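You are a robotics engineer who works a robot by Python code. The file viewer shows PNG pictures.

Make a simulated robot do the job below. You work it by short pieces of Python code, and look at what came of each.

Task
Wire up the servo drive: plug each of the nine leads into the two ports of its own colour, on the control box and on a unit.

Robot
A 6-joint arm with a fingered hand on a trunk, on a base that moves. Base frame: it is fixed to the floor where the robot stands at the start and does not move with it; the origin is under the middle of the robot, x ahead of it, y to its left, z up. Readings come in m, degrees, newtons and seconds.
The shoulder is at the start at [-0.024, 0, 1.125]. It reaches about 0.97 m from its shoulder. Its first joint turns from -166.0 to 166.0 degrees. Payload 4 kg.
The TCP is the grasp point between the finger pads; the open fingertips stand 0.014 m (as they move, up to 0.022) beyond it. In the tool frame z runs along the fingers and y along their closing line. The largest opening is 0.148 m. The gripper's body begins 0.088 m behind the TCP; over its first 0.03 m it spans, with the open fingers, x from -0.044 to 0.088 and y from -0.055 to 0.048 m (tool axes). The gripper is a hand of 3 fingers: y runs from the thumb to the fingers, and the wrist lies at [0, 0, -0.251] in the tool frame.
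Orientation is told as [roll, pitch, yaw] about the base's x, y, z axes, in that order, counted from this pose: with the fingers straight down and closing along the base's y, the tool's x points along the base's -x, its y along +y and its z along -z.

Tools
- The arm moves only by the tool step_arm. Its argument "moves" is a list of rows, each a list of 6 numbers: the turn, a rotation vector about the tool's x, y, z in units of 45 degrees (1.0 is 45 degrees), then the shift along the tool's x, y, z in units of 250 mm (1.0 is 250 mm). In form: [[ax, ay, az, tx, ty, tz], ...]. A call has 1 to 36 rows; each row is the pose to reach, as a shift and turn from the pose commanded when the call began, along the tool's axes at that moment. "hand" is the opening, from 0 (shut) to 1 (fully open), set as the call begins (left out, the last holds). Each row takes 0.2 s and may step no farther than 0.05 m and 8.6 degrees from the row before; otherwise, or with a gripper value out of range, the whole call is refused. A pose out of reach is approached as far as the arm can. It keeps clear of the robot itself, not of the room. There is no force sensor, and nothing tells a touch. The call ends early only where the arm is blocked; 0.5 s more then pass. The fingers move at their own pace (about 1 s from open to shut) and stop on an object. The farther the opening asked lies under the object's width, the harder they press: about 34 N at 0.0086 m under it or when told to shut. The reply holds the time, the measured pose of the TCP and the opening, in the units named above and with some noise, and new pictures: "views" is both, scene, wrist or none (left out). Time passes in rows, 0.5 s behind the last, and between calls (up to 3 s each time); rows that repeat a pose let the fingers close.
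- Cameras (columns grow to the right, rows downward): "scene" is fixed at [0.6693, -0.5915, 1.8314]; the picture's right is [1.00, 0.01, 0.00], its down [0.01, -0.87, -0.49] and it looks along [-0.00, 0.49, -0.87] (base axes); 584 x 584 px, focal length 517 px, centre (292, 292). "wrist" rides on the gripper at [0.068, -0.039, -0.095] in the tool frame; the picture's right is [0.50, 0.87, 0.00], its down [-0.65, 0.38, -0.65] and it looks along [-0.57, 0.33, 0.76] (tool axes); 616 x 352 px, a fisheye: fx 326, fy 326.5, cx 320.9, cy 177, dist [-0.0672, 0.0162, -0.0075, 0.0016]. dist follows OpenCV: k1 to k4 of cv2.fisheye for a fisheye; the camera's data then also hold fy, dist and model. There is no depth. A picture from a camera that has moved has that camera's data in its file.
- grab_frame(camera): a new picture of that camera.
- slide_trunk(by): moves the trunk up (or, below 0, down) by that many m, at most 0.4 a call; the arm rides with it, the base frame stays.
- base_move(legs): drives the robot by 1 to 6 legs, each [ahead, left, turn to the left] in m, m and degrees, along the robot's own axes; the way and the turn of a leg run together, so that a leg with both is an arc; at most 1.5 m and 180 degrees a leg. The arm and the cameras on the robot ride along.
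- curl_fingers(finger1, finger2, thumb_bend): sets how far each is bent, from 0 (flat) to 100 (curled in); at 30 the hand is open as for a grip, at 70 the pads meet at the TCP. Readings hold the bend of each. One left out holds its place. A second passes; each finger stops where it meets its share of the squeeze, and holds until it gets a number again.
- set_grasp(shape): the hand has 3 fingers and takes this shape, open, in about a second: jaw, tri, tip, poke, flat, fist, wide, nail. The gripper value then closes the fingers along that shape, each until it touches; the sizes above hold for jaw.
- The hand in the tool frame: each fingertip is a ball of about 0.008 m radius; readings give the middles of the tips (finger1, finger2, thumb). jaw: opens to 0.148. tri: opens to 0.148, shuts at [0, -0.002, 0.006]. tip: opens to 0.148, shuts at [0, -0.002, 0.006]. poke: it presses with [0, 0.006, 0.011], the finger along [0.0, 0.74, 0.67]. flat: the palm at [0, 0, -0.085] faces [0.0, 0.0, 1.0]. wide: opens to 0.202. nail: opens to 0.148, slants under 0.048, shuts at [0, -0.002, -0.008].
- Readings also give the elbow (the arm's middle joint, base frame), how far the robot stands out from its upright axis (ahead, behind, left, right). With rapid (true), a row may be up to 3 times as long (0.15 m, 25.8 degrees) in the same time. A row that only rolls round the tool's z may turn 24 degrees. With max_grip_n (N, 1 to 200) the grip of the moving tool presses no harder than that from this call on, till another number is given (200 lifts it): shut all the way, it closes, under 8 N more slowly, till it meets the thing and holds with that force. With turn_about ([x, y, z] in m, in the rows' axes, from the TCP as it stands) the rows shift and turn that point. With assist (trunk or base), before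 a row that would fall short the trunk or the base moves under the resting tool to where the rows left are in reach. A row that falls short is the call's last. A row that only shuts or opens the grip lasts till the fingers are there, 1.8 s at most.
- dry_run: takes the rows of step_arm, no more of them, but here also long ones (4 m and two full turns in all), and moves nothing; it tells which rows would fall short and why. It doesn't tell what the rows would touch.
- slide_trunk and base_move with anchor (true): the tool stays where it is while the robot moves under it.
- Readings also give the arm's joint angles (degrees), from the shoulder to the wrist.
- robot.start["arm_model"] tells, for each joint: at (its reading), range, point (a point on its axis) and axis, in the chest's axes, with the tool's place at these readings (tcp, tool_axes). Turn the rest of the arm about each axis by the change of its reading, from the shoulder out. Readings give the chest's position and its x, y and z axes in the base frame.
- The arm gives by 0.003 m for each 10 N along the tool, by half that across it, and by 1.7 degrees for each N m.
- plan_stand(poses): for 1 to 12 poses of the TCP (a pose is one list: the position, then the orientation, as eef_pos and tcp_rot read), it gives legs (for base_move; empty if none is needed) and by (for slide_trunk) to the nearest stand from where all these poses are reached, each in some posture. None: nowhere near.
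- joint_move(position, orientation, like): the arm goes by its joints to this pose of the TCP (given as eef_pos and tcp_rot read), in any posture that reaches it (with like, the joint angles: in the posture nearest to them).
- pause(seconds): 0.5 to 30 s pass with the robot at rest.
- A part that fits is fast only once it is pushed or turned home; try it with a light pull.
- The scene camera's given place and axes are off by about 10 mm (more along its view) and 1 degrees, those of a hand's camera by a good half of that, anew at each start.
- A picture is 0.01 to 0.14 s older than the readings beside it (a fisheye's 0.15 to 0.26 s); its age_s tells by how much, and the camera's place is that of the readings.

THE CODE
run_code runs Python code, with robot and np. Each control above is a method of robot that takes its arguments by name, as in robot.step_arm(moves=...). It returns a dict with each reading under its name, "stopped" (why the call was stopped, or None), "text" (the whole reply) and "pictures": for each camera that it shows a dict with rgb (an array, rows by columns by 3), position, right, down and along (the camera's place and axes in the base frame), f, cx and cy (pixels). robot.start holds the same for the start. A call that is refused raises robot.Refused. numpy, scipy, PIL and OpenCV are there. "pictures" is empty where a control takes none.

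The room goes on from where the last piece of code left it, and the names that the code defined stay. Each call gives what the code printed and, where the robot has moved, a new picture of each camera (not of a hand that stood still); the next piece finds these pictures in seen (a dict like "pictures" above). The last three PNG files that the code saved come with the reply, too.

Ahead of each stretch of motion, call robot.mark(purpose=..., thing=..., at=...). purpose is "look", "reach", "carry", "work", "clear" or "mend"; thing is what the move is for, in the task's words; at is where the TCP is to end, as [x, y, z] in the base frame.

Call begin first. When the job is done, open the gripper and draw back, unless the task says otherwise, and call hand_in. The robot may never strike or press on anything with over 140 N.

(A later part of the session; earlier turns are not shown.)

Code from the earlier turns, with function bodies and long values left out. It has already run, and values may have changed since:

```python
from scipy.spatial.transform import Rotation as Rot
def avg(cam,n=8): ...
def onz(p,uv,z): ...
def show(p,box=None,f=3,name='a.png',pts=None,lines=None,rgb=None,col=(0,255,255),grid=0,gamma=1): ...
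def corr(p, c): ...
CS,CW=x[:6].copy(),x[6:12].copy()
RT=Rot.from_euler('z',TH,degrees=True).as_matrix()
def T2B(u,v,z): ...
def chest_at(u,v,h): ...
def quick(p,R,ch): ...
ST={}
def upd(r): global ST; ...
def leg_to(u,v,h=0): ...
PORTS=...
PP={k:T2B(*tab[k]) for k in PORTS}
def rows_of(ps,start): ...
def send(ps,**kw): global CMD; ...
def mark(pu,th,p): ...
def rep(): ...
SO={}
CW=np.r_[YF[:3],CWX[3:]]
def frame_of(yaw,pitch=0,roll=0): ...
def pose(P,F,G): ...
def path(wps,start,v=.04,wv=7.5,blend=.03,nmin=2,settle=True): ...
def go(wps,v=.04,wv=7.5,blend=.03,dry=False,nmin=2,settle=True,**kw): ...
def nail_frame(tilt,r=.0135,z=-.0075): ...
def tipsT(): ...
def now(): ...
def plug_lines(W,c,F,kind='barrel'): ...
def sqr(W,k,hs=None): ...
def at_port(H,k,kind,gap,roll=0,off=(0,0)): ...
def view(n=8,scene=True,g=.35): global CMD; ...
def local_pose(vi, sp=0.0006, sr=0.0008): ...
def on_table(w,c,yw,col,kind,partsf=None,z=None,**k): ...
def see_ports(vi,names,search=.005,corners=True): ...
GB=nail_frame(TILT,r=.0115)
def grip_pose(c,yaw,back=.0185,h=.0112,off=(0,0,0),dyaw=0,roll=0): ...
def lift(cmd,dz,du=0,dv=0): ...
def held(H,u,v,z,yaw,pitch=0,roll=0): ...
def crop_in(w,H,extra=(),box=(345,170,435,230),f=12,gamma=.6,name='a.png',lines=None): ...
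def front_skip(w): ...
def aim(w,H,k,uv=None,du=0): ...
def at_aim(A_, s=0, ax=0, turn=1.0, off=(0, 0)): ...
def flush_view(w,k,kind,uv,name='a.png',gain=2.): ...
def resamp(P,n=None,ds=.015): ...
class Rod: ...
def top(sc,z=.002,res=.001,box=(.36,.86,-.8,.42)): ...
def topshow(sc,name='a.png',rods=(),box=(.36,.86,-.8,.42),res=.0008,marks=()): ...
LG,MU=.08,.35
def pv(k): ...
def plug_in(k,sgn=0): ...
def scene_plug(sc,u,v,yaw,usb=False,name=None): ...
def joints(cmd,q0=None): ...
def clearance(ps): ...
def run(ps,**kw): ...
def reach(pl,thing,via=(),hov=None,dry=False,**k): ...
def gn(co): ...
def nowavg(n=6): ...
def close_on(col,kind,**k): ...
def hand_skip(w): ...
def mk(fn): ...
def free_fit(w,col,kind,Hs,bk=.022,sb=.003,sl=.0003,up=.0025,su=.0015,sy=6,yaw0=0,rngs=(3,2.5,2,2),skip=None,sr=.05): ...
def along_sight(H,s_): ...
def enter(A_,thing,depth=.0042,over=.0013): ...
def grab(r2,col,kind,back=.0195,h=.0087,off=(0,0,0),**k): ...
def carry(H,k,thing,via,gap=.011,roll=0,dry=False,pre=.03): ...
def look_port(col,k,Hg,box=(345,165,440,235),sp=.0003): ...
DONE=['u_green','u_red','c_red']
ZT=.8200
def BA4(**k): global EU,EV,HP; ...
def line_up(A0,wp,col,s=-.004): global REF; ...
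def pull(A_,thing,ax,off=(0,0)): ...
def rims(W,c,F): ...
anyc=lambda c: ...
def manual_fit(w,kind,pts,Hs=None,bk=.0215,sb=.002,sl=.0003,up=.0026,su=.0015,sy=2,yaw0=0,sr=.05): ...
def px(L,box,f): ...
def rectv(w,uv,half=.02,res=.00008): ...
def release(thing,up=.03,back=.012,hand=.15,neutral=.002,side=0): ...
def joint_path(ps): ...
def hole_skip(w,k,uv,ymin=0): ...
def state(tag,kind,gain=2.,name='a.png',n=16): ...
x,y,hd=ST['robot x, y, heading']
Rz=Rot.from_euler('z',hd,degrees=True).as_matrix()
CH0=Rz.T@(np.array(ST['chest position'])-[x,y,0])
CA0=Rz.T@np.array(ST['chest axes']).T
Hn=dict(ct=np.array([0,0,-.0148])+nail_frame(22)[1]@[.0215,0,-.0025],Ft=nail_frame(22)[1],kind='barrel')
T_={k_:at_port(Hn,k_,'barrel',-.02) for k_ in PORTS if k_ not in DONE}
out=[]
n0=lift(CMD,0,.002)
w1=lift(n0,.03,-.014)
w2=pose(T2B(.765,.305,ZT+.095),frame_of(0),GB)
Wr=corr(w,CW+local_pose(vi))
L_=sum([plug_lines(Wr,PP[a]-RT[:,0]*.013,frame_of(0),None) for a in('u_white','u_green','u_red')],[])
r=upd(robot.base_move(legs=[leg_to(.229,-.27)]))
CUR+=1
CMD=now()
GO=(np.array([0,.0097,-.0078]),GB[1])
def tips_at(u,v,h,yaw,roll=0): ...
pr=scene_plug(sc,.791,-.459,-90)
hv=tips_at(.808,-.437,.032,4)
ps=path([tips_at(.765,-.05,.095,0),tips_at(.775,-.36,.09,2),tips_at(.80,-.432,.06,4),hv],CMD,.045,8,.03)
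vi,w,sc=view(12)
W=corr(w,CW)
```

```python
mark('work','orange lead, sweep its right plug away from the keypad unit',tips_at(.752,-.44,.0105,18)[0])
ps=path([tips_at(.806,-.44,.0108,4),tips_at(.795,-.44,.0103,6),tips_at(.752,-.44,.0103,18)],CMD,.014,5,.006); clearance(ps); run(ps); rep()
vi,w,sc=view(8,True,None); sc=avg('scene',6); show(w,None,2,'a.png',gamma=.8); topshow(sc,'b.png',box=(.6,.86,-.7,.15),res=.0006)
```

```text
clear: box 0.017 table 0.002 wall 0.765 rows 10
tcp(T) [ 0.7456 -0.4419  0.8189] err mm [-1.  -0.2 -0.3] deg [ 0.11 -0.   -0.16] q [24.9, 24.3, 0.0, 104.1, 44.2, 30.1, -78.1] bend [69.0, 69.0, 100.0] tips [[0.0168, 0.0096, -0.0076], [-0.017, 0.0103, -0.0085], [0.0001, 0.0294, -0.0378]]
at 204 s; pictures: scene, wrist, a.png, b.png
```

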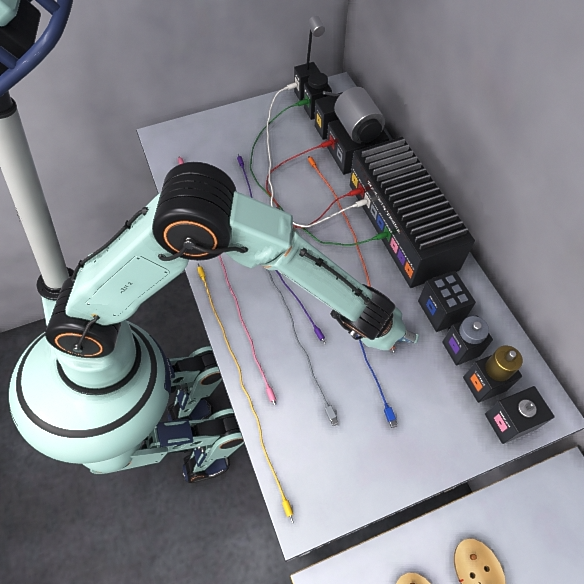

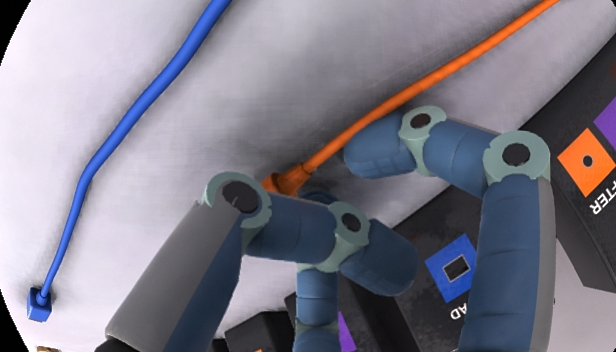

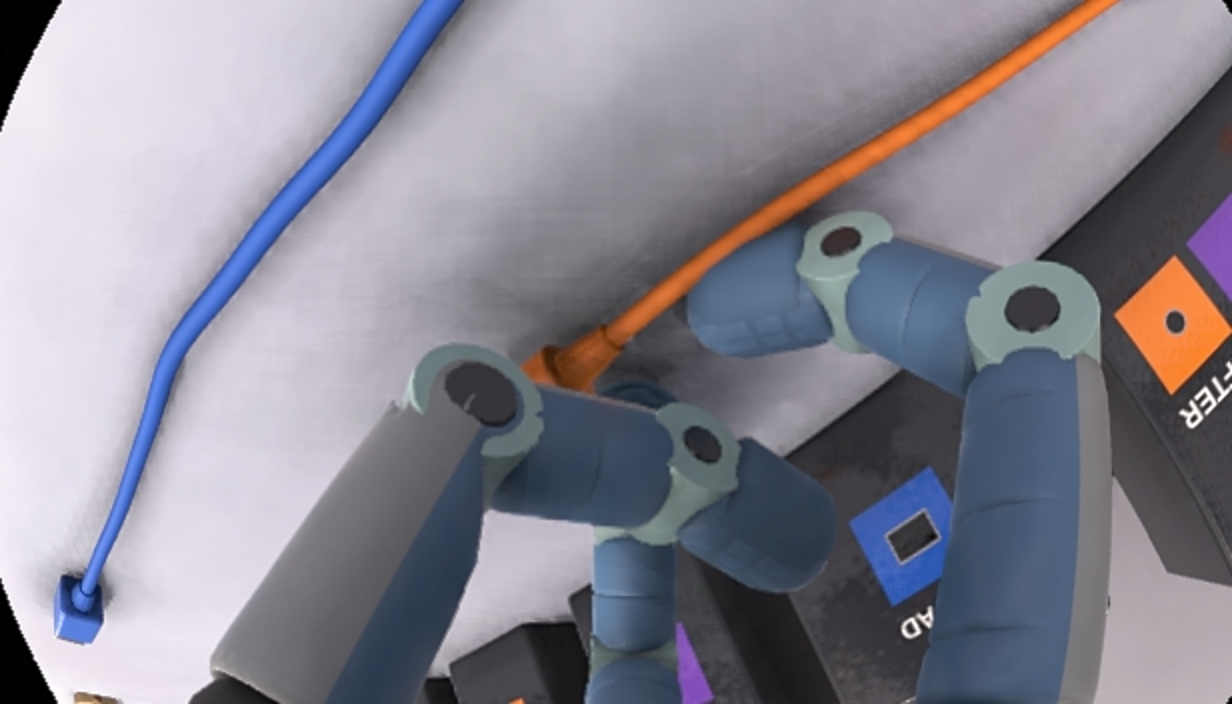

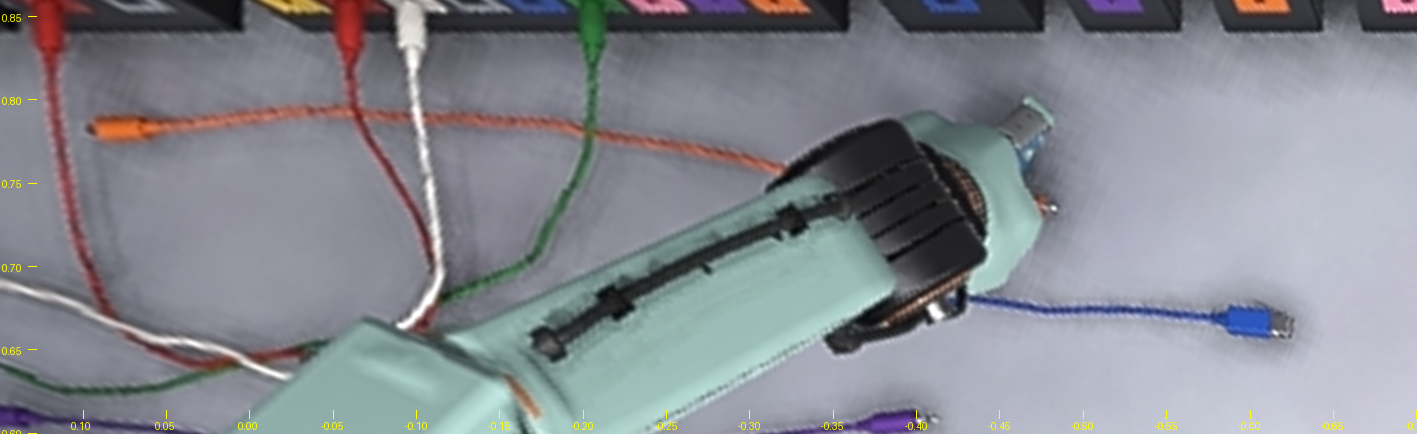

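```python
W=corr(w,CW); a=onz(W,np.array([[305.5,167.5],[281.5,184.5],[400,102]]),np.array([ZT+.0062,ZT+.0062,ZT+.003])); print((a@RT).round(4))
d=(a[1]-a[0])@RT; yw=np.degrees(np.arctan2(d[1],d[0])); print(yw)
pr=dict(c=a[1]+frame_of(-92)[:,0]*.013,yaw=-91)
hv=grip_pose(pr['c'],pr['yaw'],back=.0195,h=.0089,off=(-.004,.001,.017))
ps=path([tips_at(.756,-.44,.016,17),tips_at(.75,-.44,.034,0),lift(hv,.006),hv],CMD,.04,8,.008); clearance(ps); joint_path(ps)
mark('reach','orange lead, right plug',grip_pose(pr['c'],pr['yaw'])[0]); run(ps); rep()
vi,w,sc=view(10); r2=on_table(w,pr['c'],pr['yaw'],'or','barrel',skip=front_skip(w)); r2['kind']='barrel'
crop_in(w,r2,box=(250,90,420,220),f=6,gamma=.8,lines=plug_lines(r2['W'],r2['c'],r2['F'],'barrel')+rims(r2['W'],r2['c'],r2['F'])); print(tipsT())
```

```text
[[ 0.7338 -0.4405  0.8262]
 [ 0.7322 -0.4506  0.8262]
 [ 0.7436 -0.4039  0.823 ]]
-98.68394466256626
clear: box 0.018 table 0.008 wall 0.696 rows 18
min |j5| 18 max step [ 2.  2.  3. 13.  4. 21.] range [  7.  18.  93. -32.  18. -74.] [ 24.  27. 109.  42.  50. 104.] err 0.0
tcp(T) [ 0.7329 -0.4381  0.8369] err mm [-0.3 -0.2  0.2] deg [ 0.13 -0.04 -0.31] q [7.3, 27.3, 0.0, 92.6, -29.6, 50.3, 103.6] bend [69.0, 69.0, 100.0] tips [[0.0168, 0.0096, -0.0076], [-0.017, 0.0103, -0.0085], [0.0004, 0.0282, -0.038]]
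or on table [ 0.7365 -0.4422  0.8262] -105.1 rms 0.49 n 19
[[0.7496, -0.4442, 0.0278], [0.7158, -0.4437, 0.0289]]
at 208 s; pictures: scene, wrist, a.png
```

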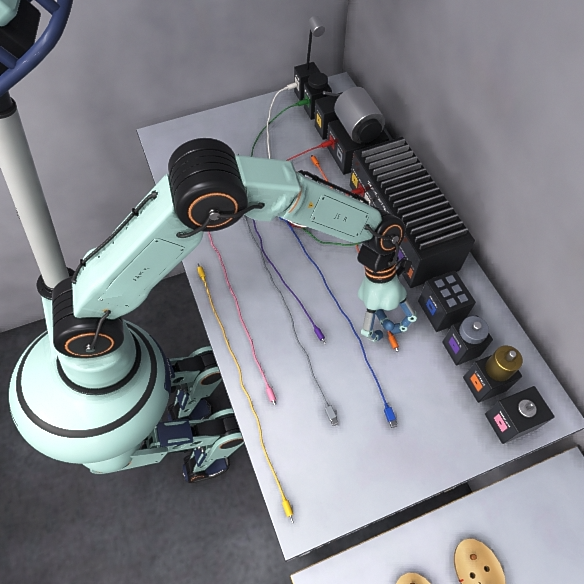

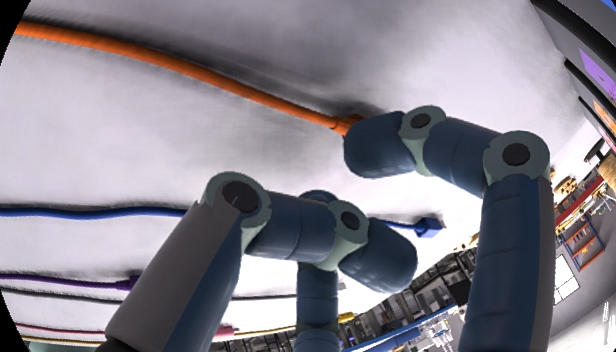

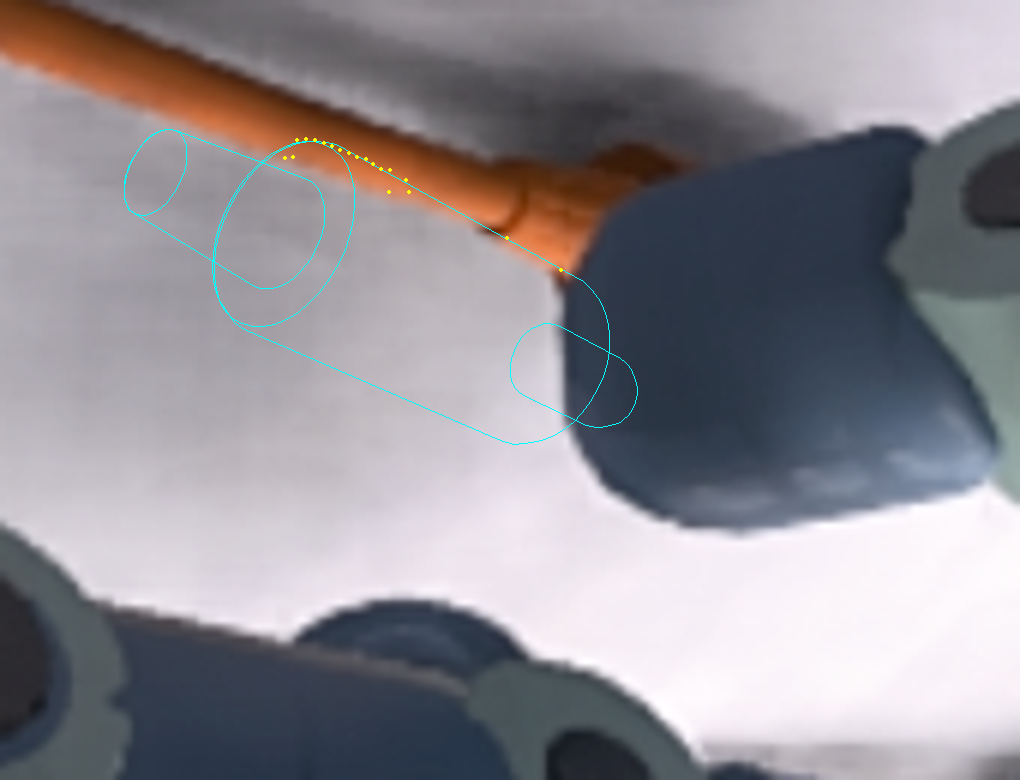

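```python
W=corr(w,CW); a=onz(W,np.array([[333.8,122.8],[290,108.5],[353.5,128.5]]),np.array([ZT+.0062,ZT+.005,ZT+.0062])); print((a@RT).round(4))
sc=avg('scene',10); ps_=scene_plug(sc,.742,-.465,-98)
yw=-98; c=a[0]+frame_of(yw)[:,0]*.0234; print(c@RT); r2=dict(c=c,F=frame_of(yw),yaw=yw,E=[],W=W,kind='barrel')
crop_in(w,r2,box=(290,90,400,170),f=9,gamma=.8,lines=plug_lines(W,c,r2['F'],'barrel')+rims(W,c,r2['F']))
topshow(sc,'b.png',box=(.68,.86,-.56,-.3),res=.0003,marks=[c@RT])
for dy in(0,4,7): clearance([grip_pose(c,yw,back=.0195,h=.0087,dyaw=dy)])
```

```text
[[ 0.7458 -0.443   0.8262]
 [ 0.7471 -0.4234  0.825 ]
 [ 0.7452 -0.4535  0.8262]]
scene plug [ 0.7433 -0.4648] yaw -98.0 ncc 0.60
[ 0.74254188 -0.46613537  0.8262    ]
clear: box -0.006 table 0.002 wall 0.704 rows 1
clear: box 0.001 table 0.002 wall 0.703 rows 1
clear: box 0.006 table 0.002 wall 0.703 rows 1
at 208 s; pictures: a.png, b.png
```

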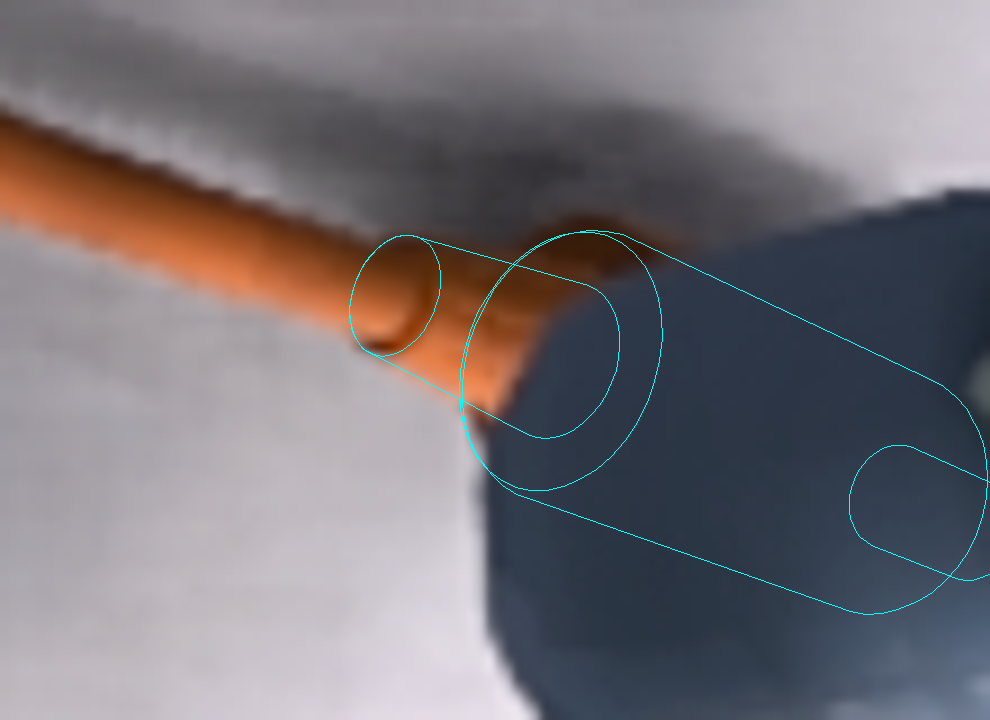

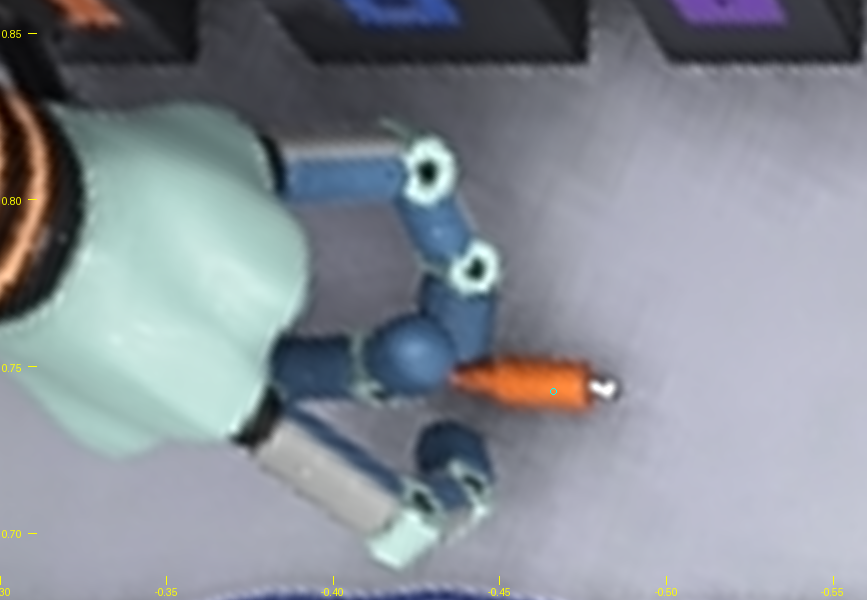

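```python
r2=dict(c=a[0]+frame_of(-94)[:,0]*.0234,yaw=-94)
clearance([grip_pose(r2['c'],-94,back=.0195,h=.009,off=(0,-.002,0),dyaw=3,roll=3)])
Hg,wg=grab(r2,'or','barrel',h=.009,off=(0,-.002,0),dyaw=3,roll=3)
```

```text
clear: box 0.010 table 0.001 wall 0.702 rows 1
[[0.7595, -0.4507, 0.0114], [0.7257, -0.4505, 0.011]]
before [[-16.7, 14.2, 5.2], [-14.5, -19.6, 4.8]]
tcp(T) [ 0.7435 -0.4448  0.8198] err mm [-0.5 -0.3 -0.1] deg [-0.02  0.41  0.3 ] q [7.9, 28.8, 0.0, 93.2, -31.5, 45.6, 105.8] bend [77.0, 77.0, 100.0] tips [[0.0085, 0.0008, -0.0142], [-0.0087, -0.0009, -0.0141], [-0.0005, 0.028, -0.0396]]
free tip [-1.3 39.1  6.4] px [393.9 193.4] c rel. tips [22.1 -0.1 -1.6] yaw -1.4 tilt 25.6 roll 0.0 rms 0.41 n 41 world [ 0.7421 -0.461   0.8304] [-92.1  -1.6   2.6]
at 210 s; pictures: scene, wrist, a.png
```

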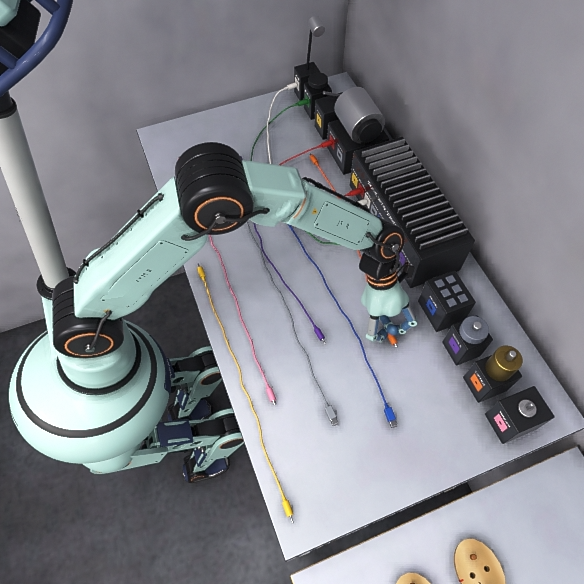

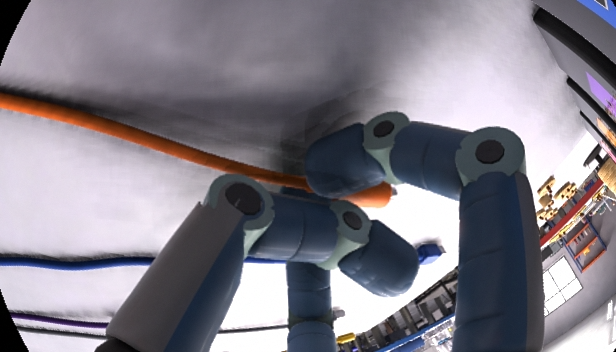

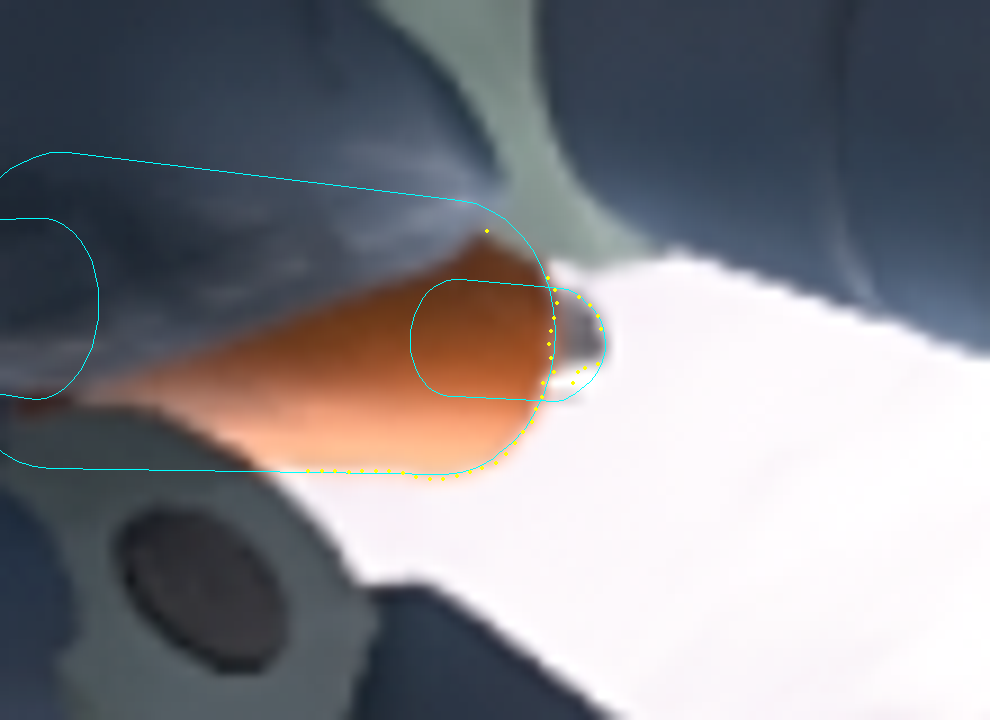

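```python
sc=avg('scene',6); S=corr(sc,CS); print((onz(S,np.array([[478,565.],[470,541],[412,578.]]),ZT+.01)@RT).round(3))
out=[]
for wp,c in[([(.735,-.50,.022,-88),(.725,-.70,.03,-88),(.73,-.82,.10,-80),(.765,-.80,.125,-35),(.785,-.67,.11,0)],(255,255,0)),([(.735,-.50,.022,-88),(.72,-.70,.03,-90),(.72,-.83,.10,-80),(.76,-.81,.13,-30),(.785,-.66,.125,8)],(0,255,255))]:
    r=Rod([(.782,.09,.006),(.793,-.05,.002),(.778,-.22,.002),(.76,-.33,.002),(.747,-.42,.003),(.742,-.474,.006)],LG,MU)
    for q in wp: r.carry(1,[q]); print(r.x[0].round(3),end=' ')
    r.carry(1,plug_in('u_or')); out.append((r.x.copy(),c)); print(r.x[0].round(3))
topshow(sc,'b.png',rods=out,box=(.5,.9,-.95,.15),res=.0008)
k='u_or'; wps=[held(Hg,q[0],q[1],ZT+q[2],q[3]) for q in wp]+[at_port(Hg,k,'barrel',.03,off=(0,.004)),at_port(Hg,k,'barrel',.011)]
ps=path(wps,CMD,.04,7.5,.025); clearance(ps); jp=joint_path(ps); print(robot.dry_run(moves=rows_of(ps[:36],CMD))['text'][:300])
show(wg,(500,130,616,260),8,'a.png')
```

```text
[[ 0.686 -0.89   0.83 ]
 [ 0.693 -0.853  0.83 ]
 [ 0.572 -0.866  0.83 ]]
[0.785 0.05  0.006] [ 0.769 -0.15   0.006] [ 0.755 -0.29   0.006] [ 0.754 -0.3    0.006] [ 0.754 -0.298  0.006] [ 0.766 -0.295  0.006]
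[0.785 0.05  0.006] [ 0.768 -0.15   0.006] [ 0.753 -0.301  0.006] [ 0.752 -0.317  0.006] [ 0.752 -0.315  0.006] [ 0.76  -0.316  0.006]
clear: box 0.014 table 0.005 wall 0.712 rows 28
min |j5| 40 max step [ 4.  3.  7.  5.  8. 11.] range [  9.  28.  52. -32.  40. -66.] [ 49.  45.  93.  36.  57. 104.] err 0.0
every row is in reach
fingertips at the last pose, as now bent (base frame): [[0.956, -0.264, 0.865], [0.962, -0.28, 0.865], [0.971, -0.266, 0.9]]
at 210 s; pictures: scene, wrist, b.png, a.png
```

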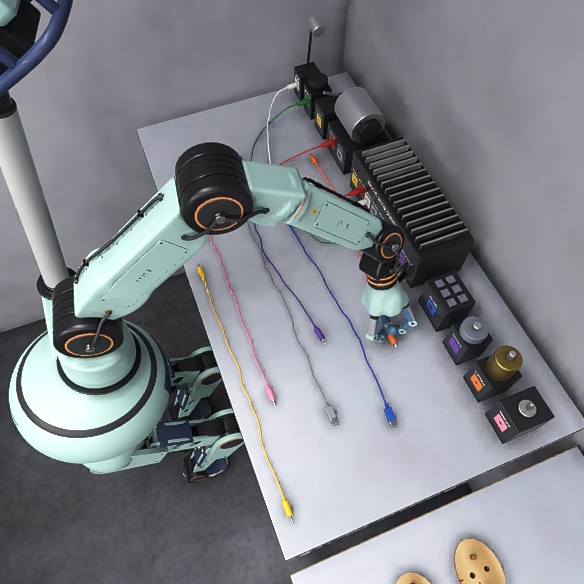

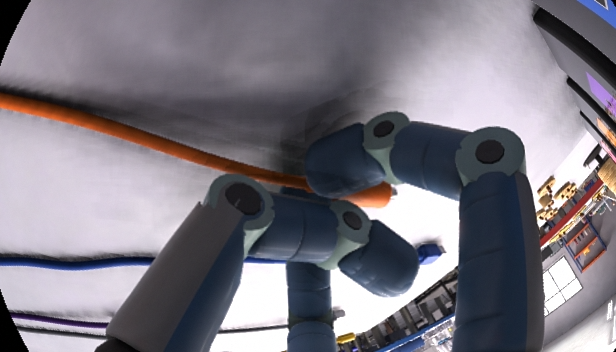

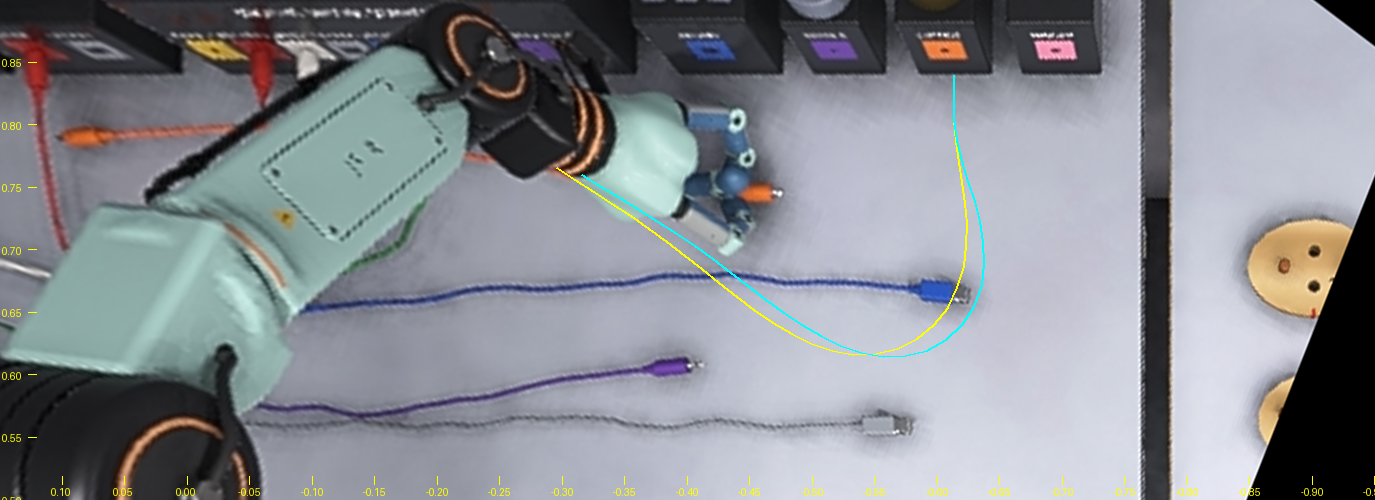

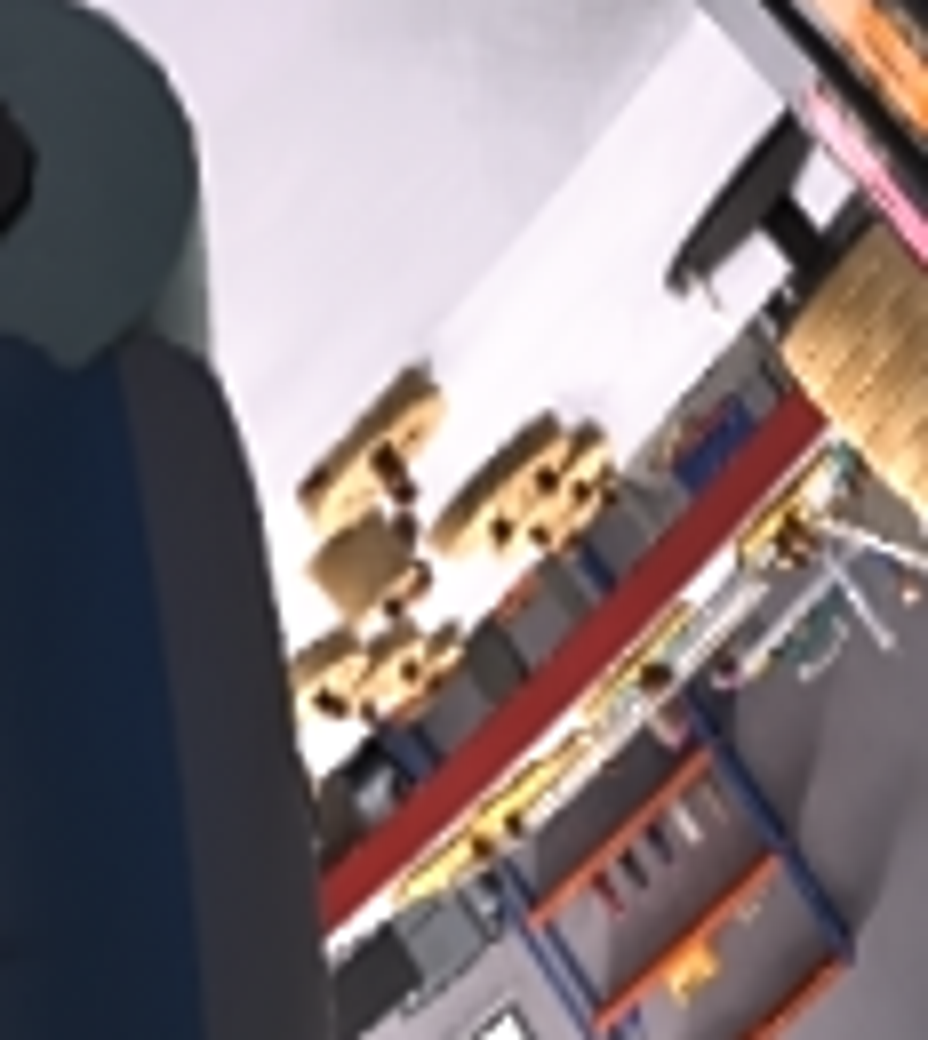

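```python
mark('carry','orange lead, plug to its unit, drawing the lead out from under the other cords',at_port(Hg,k,'barrel',-.009)[0])
ps=path(wps[:3],CMD,.032,7.5,.025,settle=False); run(ps); rep()
vi,w,sc=view(6,True,None); sc=avg('scene',6); topshow(sc,'b.png',box=(.5,.9,-.95,.15),res=.0008)
```

```text
tcp(T) [ 0.7169 -0.812   0.9075] err mm [-0.7  2.3 -1.4] deg [ 0.02  0.16 -0.11] q [42.9, 44.9, 0.0, 51.9, -9.4, 54.7, 41.8] bend [77.0, 77.0, 100.0] tips [[0.0085, 0.0008, -0.0142], [-0.0089, 0.0015, -0.0137], [-0.0005, 0.028, -0.0396]]
at 214 s; pictures: scene, wrist, b.png
```

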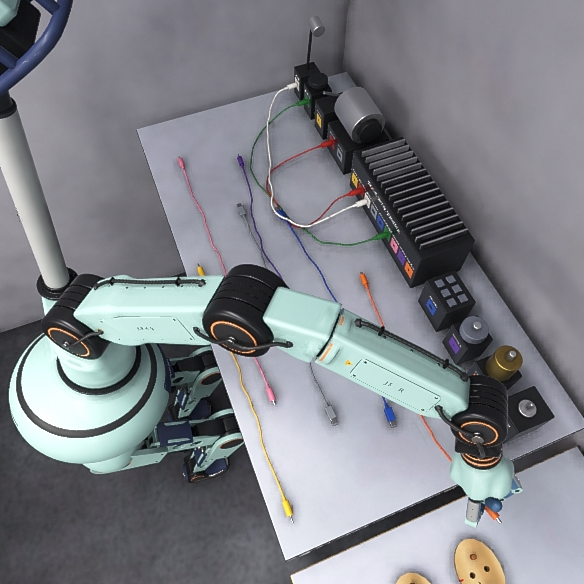

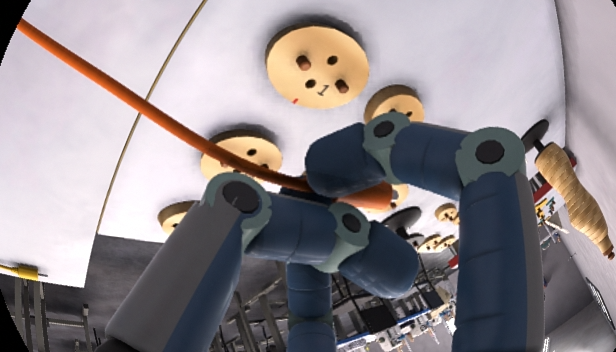

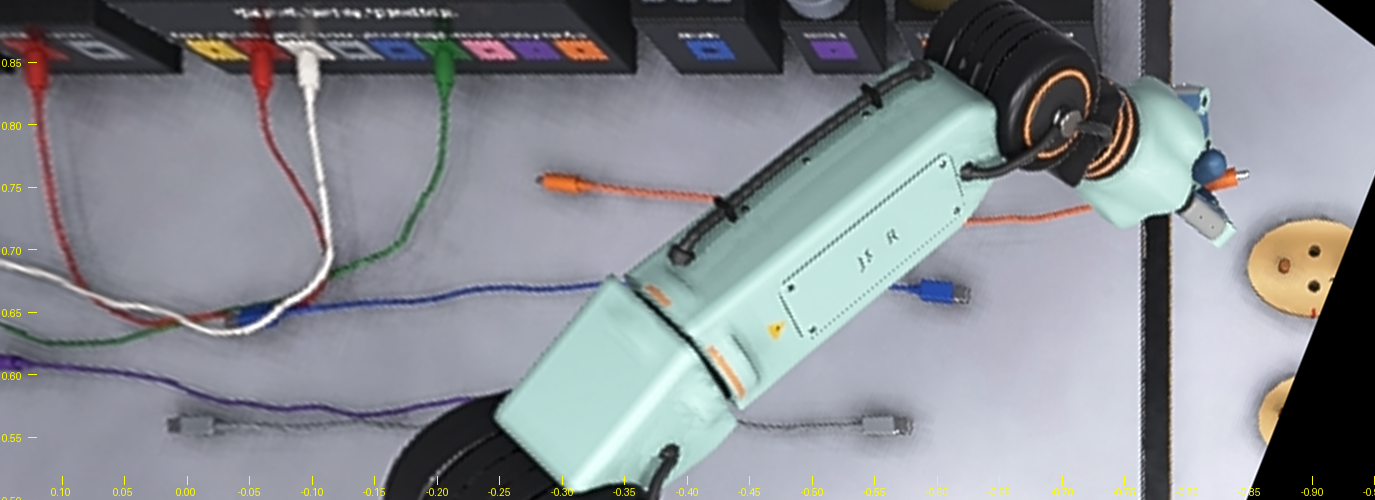

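```python
ps=path(wps[3:],CMD,.04,7.5,.025); clearance(ps); run(ps); rep()
H,A0,w,sc=look_port('or',k,Hg); topshow(sc,'b.png',box=(.5,.9,-.8,.15),res=.0007)
```

```text
clear: box 0.030 table 0.035 wall 0.938 rows 19
tcp(T) [ 0.7923 -0.613   0.8524] err mm [ 0.6  0.6 -0. ] deg [-0.19  0.09 -0.04] q [36.4, 35.6, 0.0, 78.0, 33.8, 40.7, -58.8] bend [77.0, 77.0, 100.0] tips [[0.0085, 0.0008, -0.0142], [-0.0089, 0.0015, -0.0137], [-0.0005, 0.028, -0.0396]]
['u_or 0.79 [-2.5  0.6]', 'u_pur+ 0.94 [-1.6  0.3]']
cost 184.3 n 640 CW [ 0.0012  0.0015  0.0029 -0.      0.0032 -0.0028] sd [0.0002 0.0007 0.0006 0.0006 0.0008 0.0007]
  TH 22.11 U0 0.8405 ZP 0.8635 ZA 0.8256 [0.0011 0.0007 0.0008 0.0008] stand [-0.0014 -0.0026  0.0029  0.005  -0.0038  0.01   -0.0004  0.0001 -0.0012] intr [-0.  0.  0.] HS 0.01460 pitch 0.03500
port tip [-0.6 40.2  3.9] px [397.7 197.3] c rel. tips [20.8  0.1 -2.1] yaw -0.6 tilt 21.8 roll 0.0 rms 0.37 n 38 world [ 0.808  -0.6128  0.8648] [ 0.8  3.7 -0.1]
port tip [-0.6 40.2  4. ] px [397.7 197.3] c rel. tips [20.8  0.1 -2.1] yaw -0.6 tilt 21.8 roll 0.0 rms 0.37 n 38 world [ 0.808  -0.6128  0.8648] [ 0.8  3.7 -0. ]
free tip [-1.2 40.8  4.4] px [397.6 197.9] c rel. tips [21.5  0.  -3. ] yaw -1.3 tilt 21.0 roll 0.0 rms 0.37 n 41 world [ 0.8088 -0.6132  0.8642] [ 0.1  4.6 -0. ]
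hole px [404.7 199. ] score 1.00 map off [ 0.  -1.2  0.8] tip-hole [-10.4    3.08   1.9 ] ray [ 0.82 -0.44 -0.38]
score 0.79097176
at 218 s; pictures: scene, wrist, a.png, b.png
```

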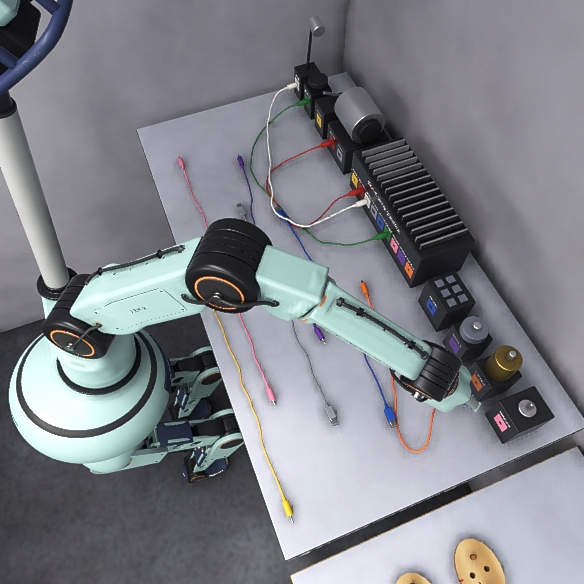

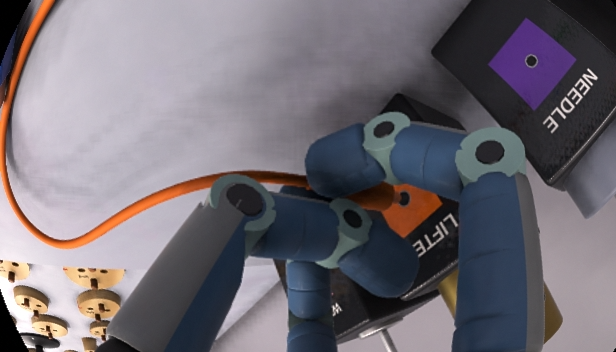

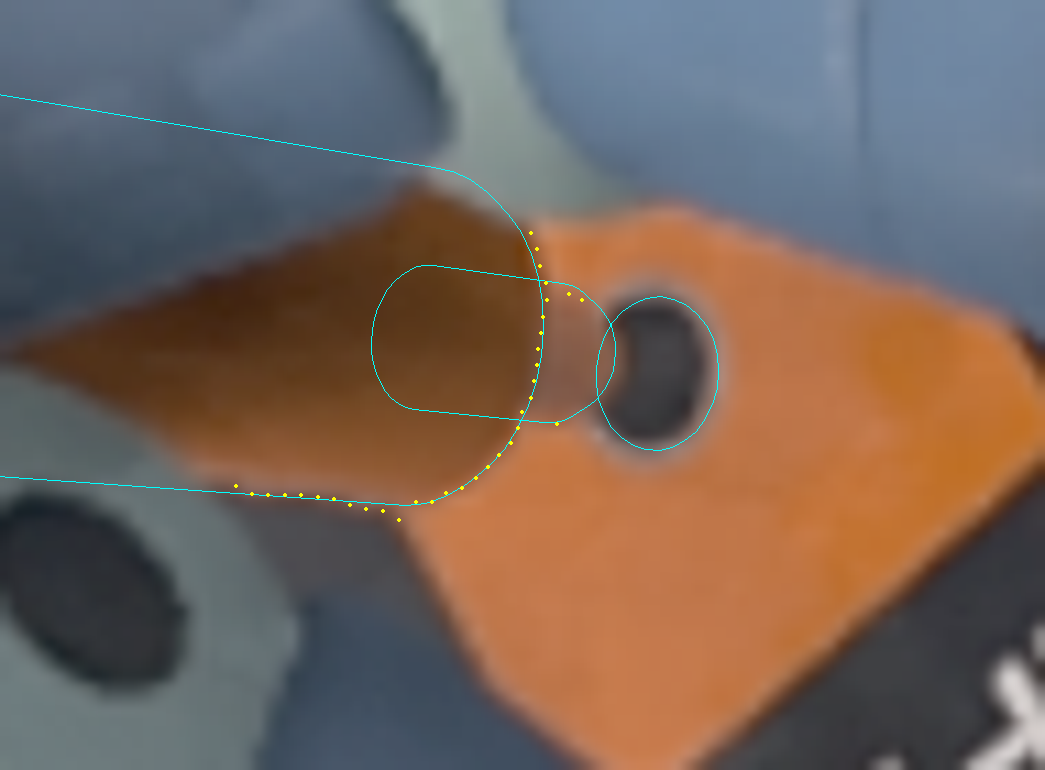

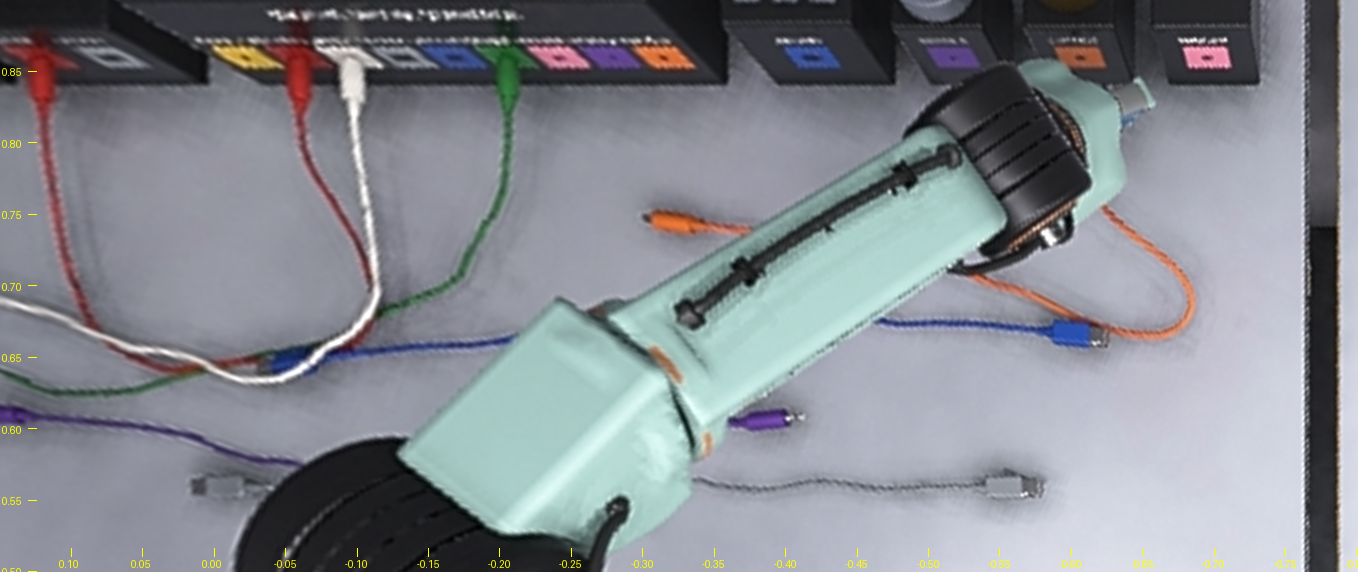

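```python
bx=(345,165); Eb=[tuple(e[1:]) for e in H['E'] if e[0]==0 and e[1]>367]
Hm=manual_fit(w,'barrel',{0:Eb,2:px([(627,345),(629,365),(615,400),(560,424),(588,303)],bx,11)},Hs=H,bk=.021,sb=.001,sy=5)
crop_in(w,Hm,box=(345,165,440,235),f=11,name='b.png')
A0=aim(w,Hm,k,np.array([404.6,198.8])); A1,H2=line_up(A0,w,'or')
```

```text
manual tip [ 0.1 40.   2.6] px [398.9 198.3] c rel. tips [20.   0.1 -3.2] yaw 0.3 tilt 18.7 roll 0.0 rms 0.36 n 36 world [ 0.8074 -0.6125  0.8647] [ 1.8  6.9 -0.1]
hole px [404.6 198.8] score 1.00 map off [-0.  -1.2  0.7] tip-hole [-11.18   3.79   3.08] ray [ 0.82 -0.44 -0.38]
tcp(T) [ 0.7978 -0.6138  0.8542] err mm [-0.7 -0.  -1.2] deg [-0.15  0.09 -0.02] q [34.6, 38.6, 0.0, 69.4, 22.0, 48.6, -45.4] bend [77.0, 77.0, 100.0] tips [[0.0085, 0.0008, -0.0142], [-0.0089, 0.0015, -0.0137], [-0.0005, 0.028, -0.0396]]
track 0.92 [ 0.79 -1.28] [402.03 197.82]
port tip [ 0.2 40.1  2.5] px [399.2 198.4] c rel. tips [20.   0.1 -3.2] yaw 0.5 tilt 18.5 roll 0.0 rms 0.40 n 33 world [ 0.8144 -0.6138  0.8646] [ 0.1  0.1 -0.2]
hole px [402.  197.8] score 1.00 map off [ 0.  -0.4 -0.6] tip-hole [-3.95  0.97  1.54] ray [ 0.74 -0.47 -0.48]
tip px before [[398.9 198.3]]
at 219 s; pictures: scene, wrist, b.png, a.png
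```

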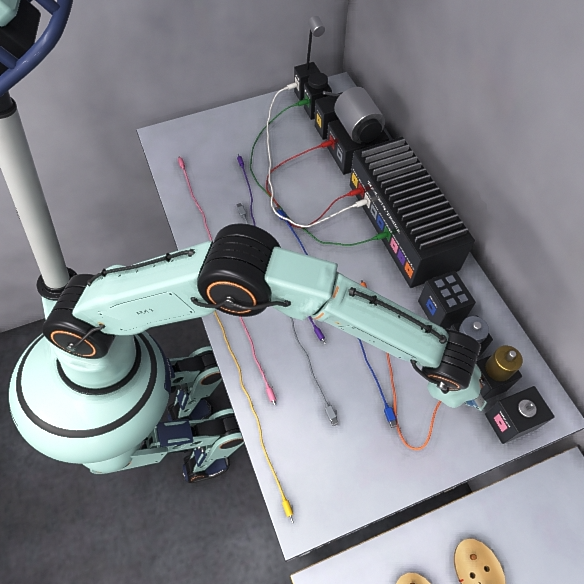

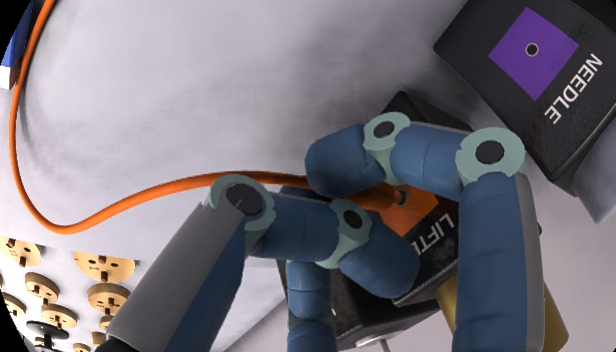

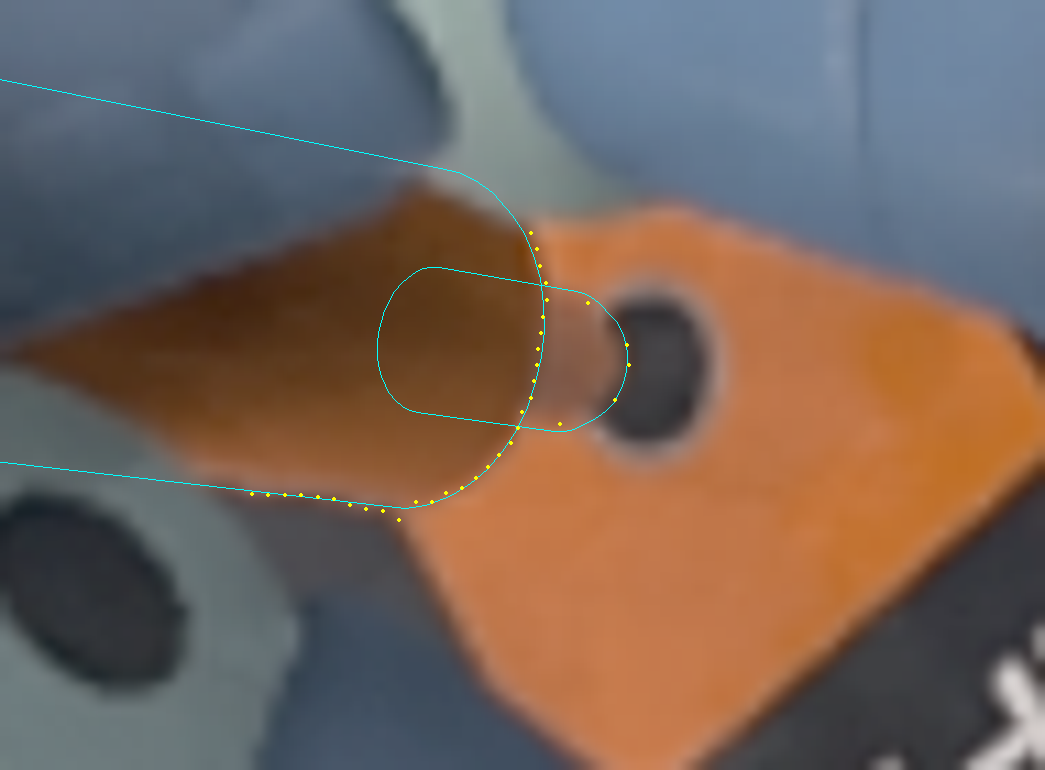

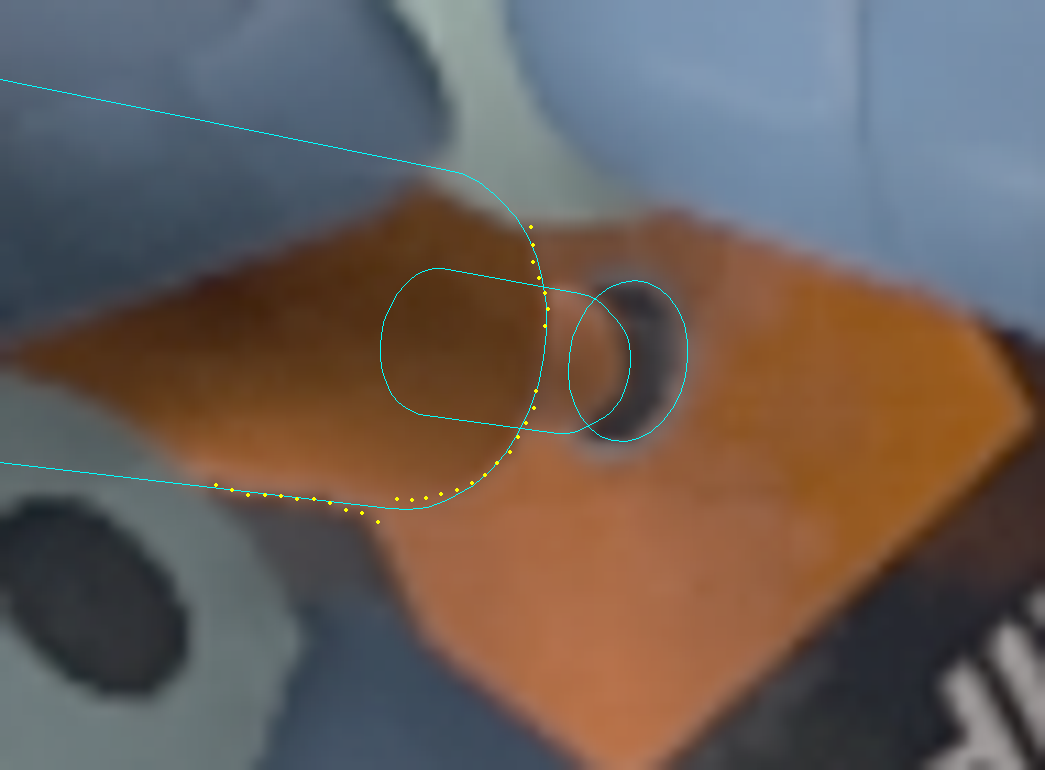

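```python
enter(A1,'orange lead, press the plug into its unit port',depth=.0058)
w,sc,uv=state('entered','barrel',gain=1.5)
```

```text
tcp(T) [ 0.8057 -0.6157  0.8525] err mm [-2.9 -0.9 -1.1] deg [-0.1   0.21 -0.05] q [34.2, 40.1, 0.0, 66.8, 21.5, 49.5, -44.4] bend [77.0, 77.0, 100.0] tips [[0.0092, 0.0004, -0.0157], [-0.0076, 0.0002, -0.0148], [-0.0005, 0.028, -0.0396]]
track 0.91 [-0.41  0.73] [394.49 197.99]
entered flush centre rel. tips [26.5 -0.3 -3.4]
at 221 s; pictures: scene, wrist, a.png
```

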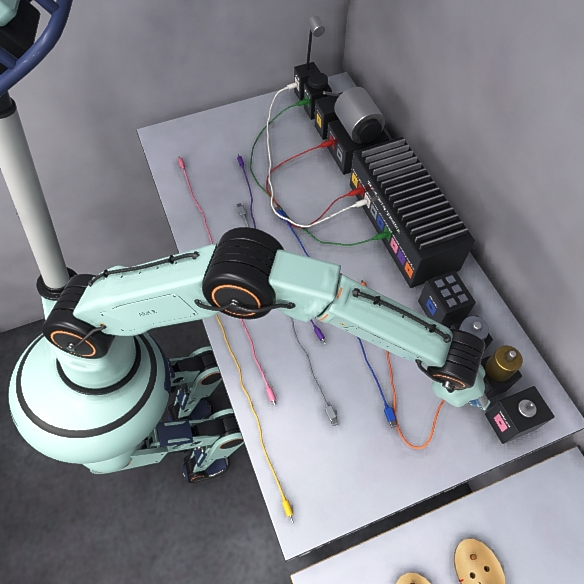

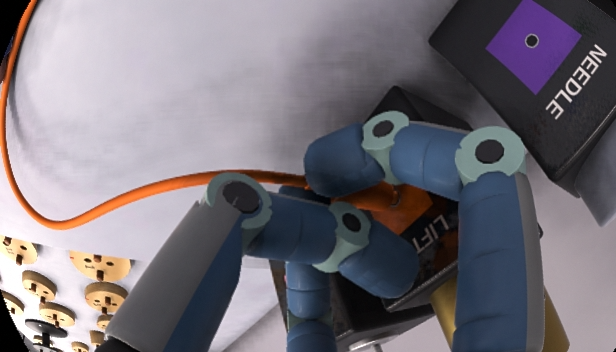

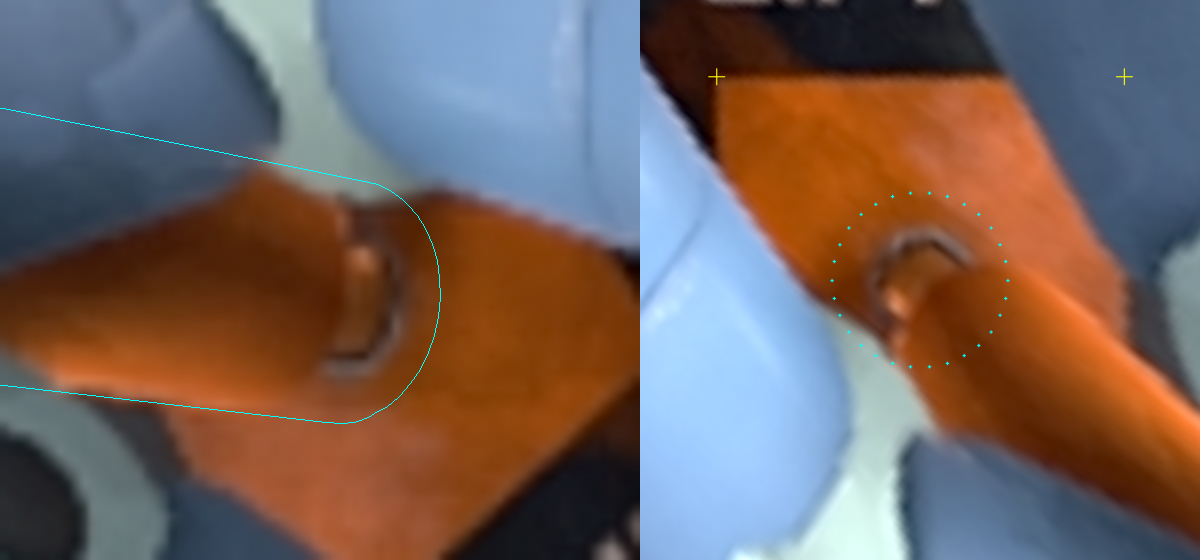

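```python
go([at_aim(A1,0,.0092+.0112,off=(.0002,0))],v=.003,nmin=5)
w,sc,uv=state('pressed','barrel',gain=1.6)
```

```text
tcp(T) [ 0.8178 -0.6151  0.8535] err mm [-5.1 -0.6 -0.3] deg [-0.02 -0.13 -0.08] q [33.7, 41.9, 0.0, 63.2, 20.9, 50.9, -43.1] bend [78.0, 78.0, 100.0] tips [[0.0092, -0.0034, -0.0165], [-0.0079, -0.0034, -0.017], [0.0, 0.0273, -0.0394]]
track 0.76 [0.28 1.04] [373.02 193.04]
pressed flush centre rel. tips [18.4 -0.1 -4.3]
at 223 s; pictures: scene, wrist, a.png
```

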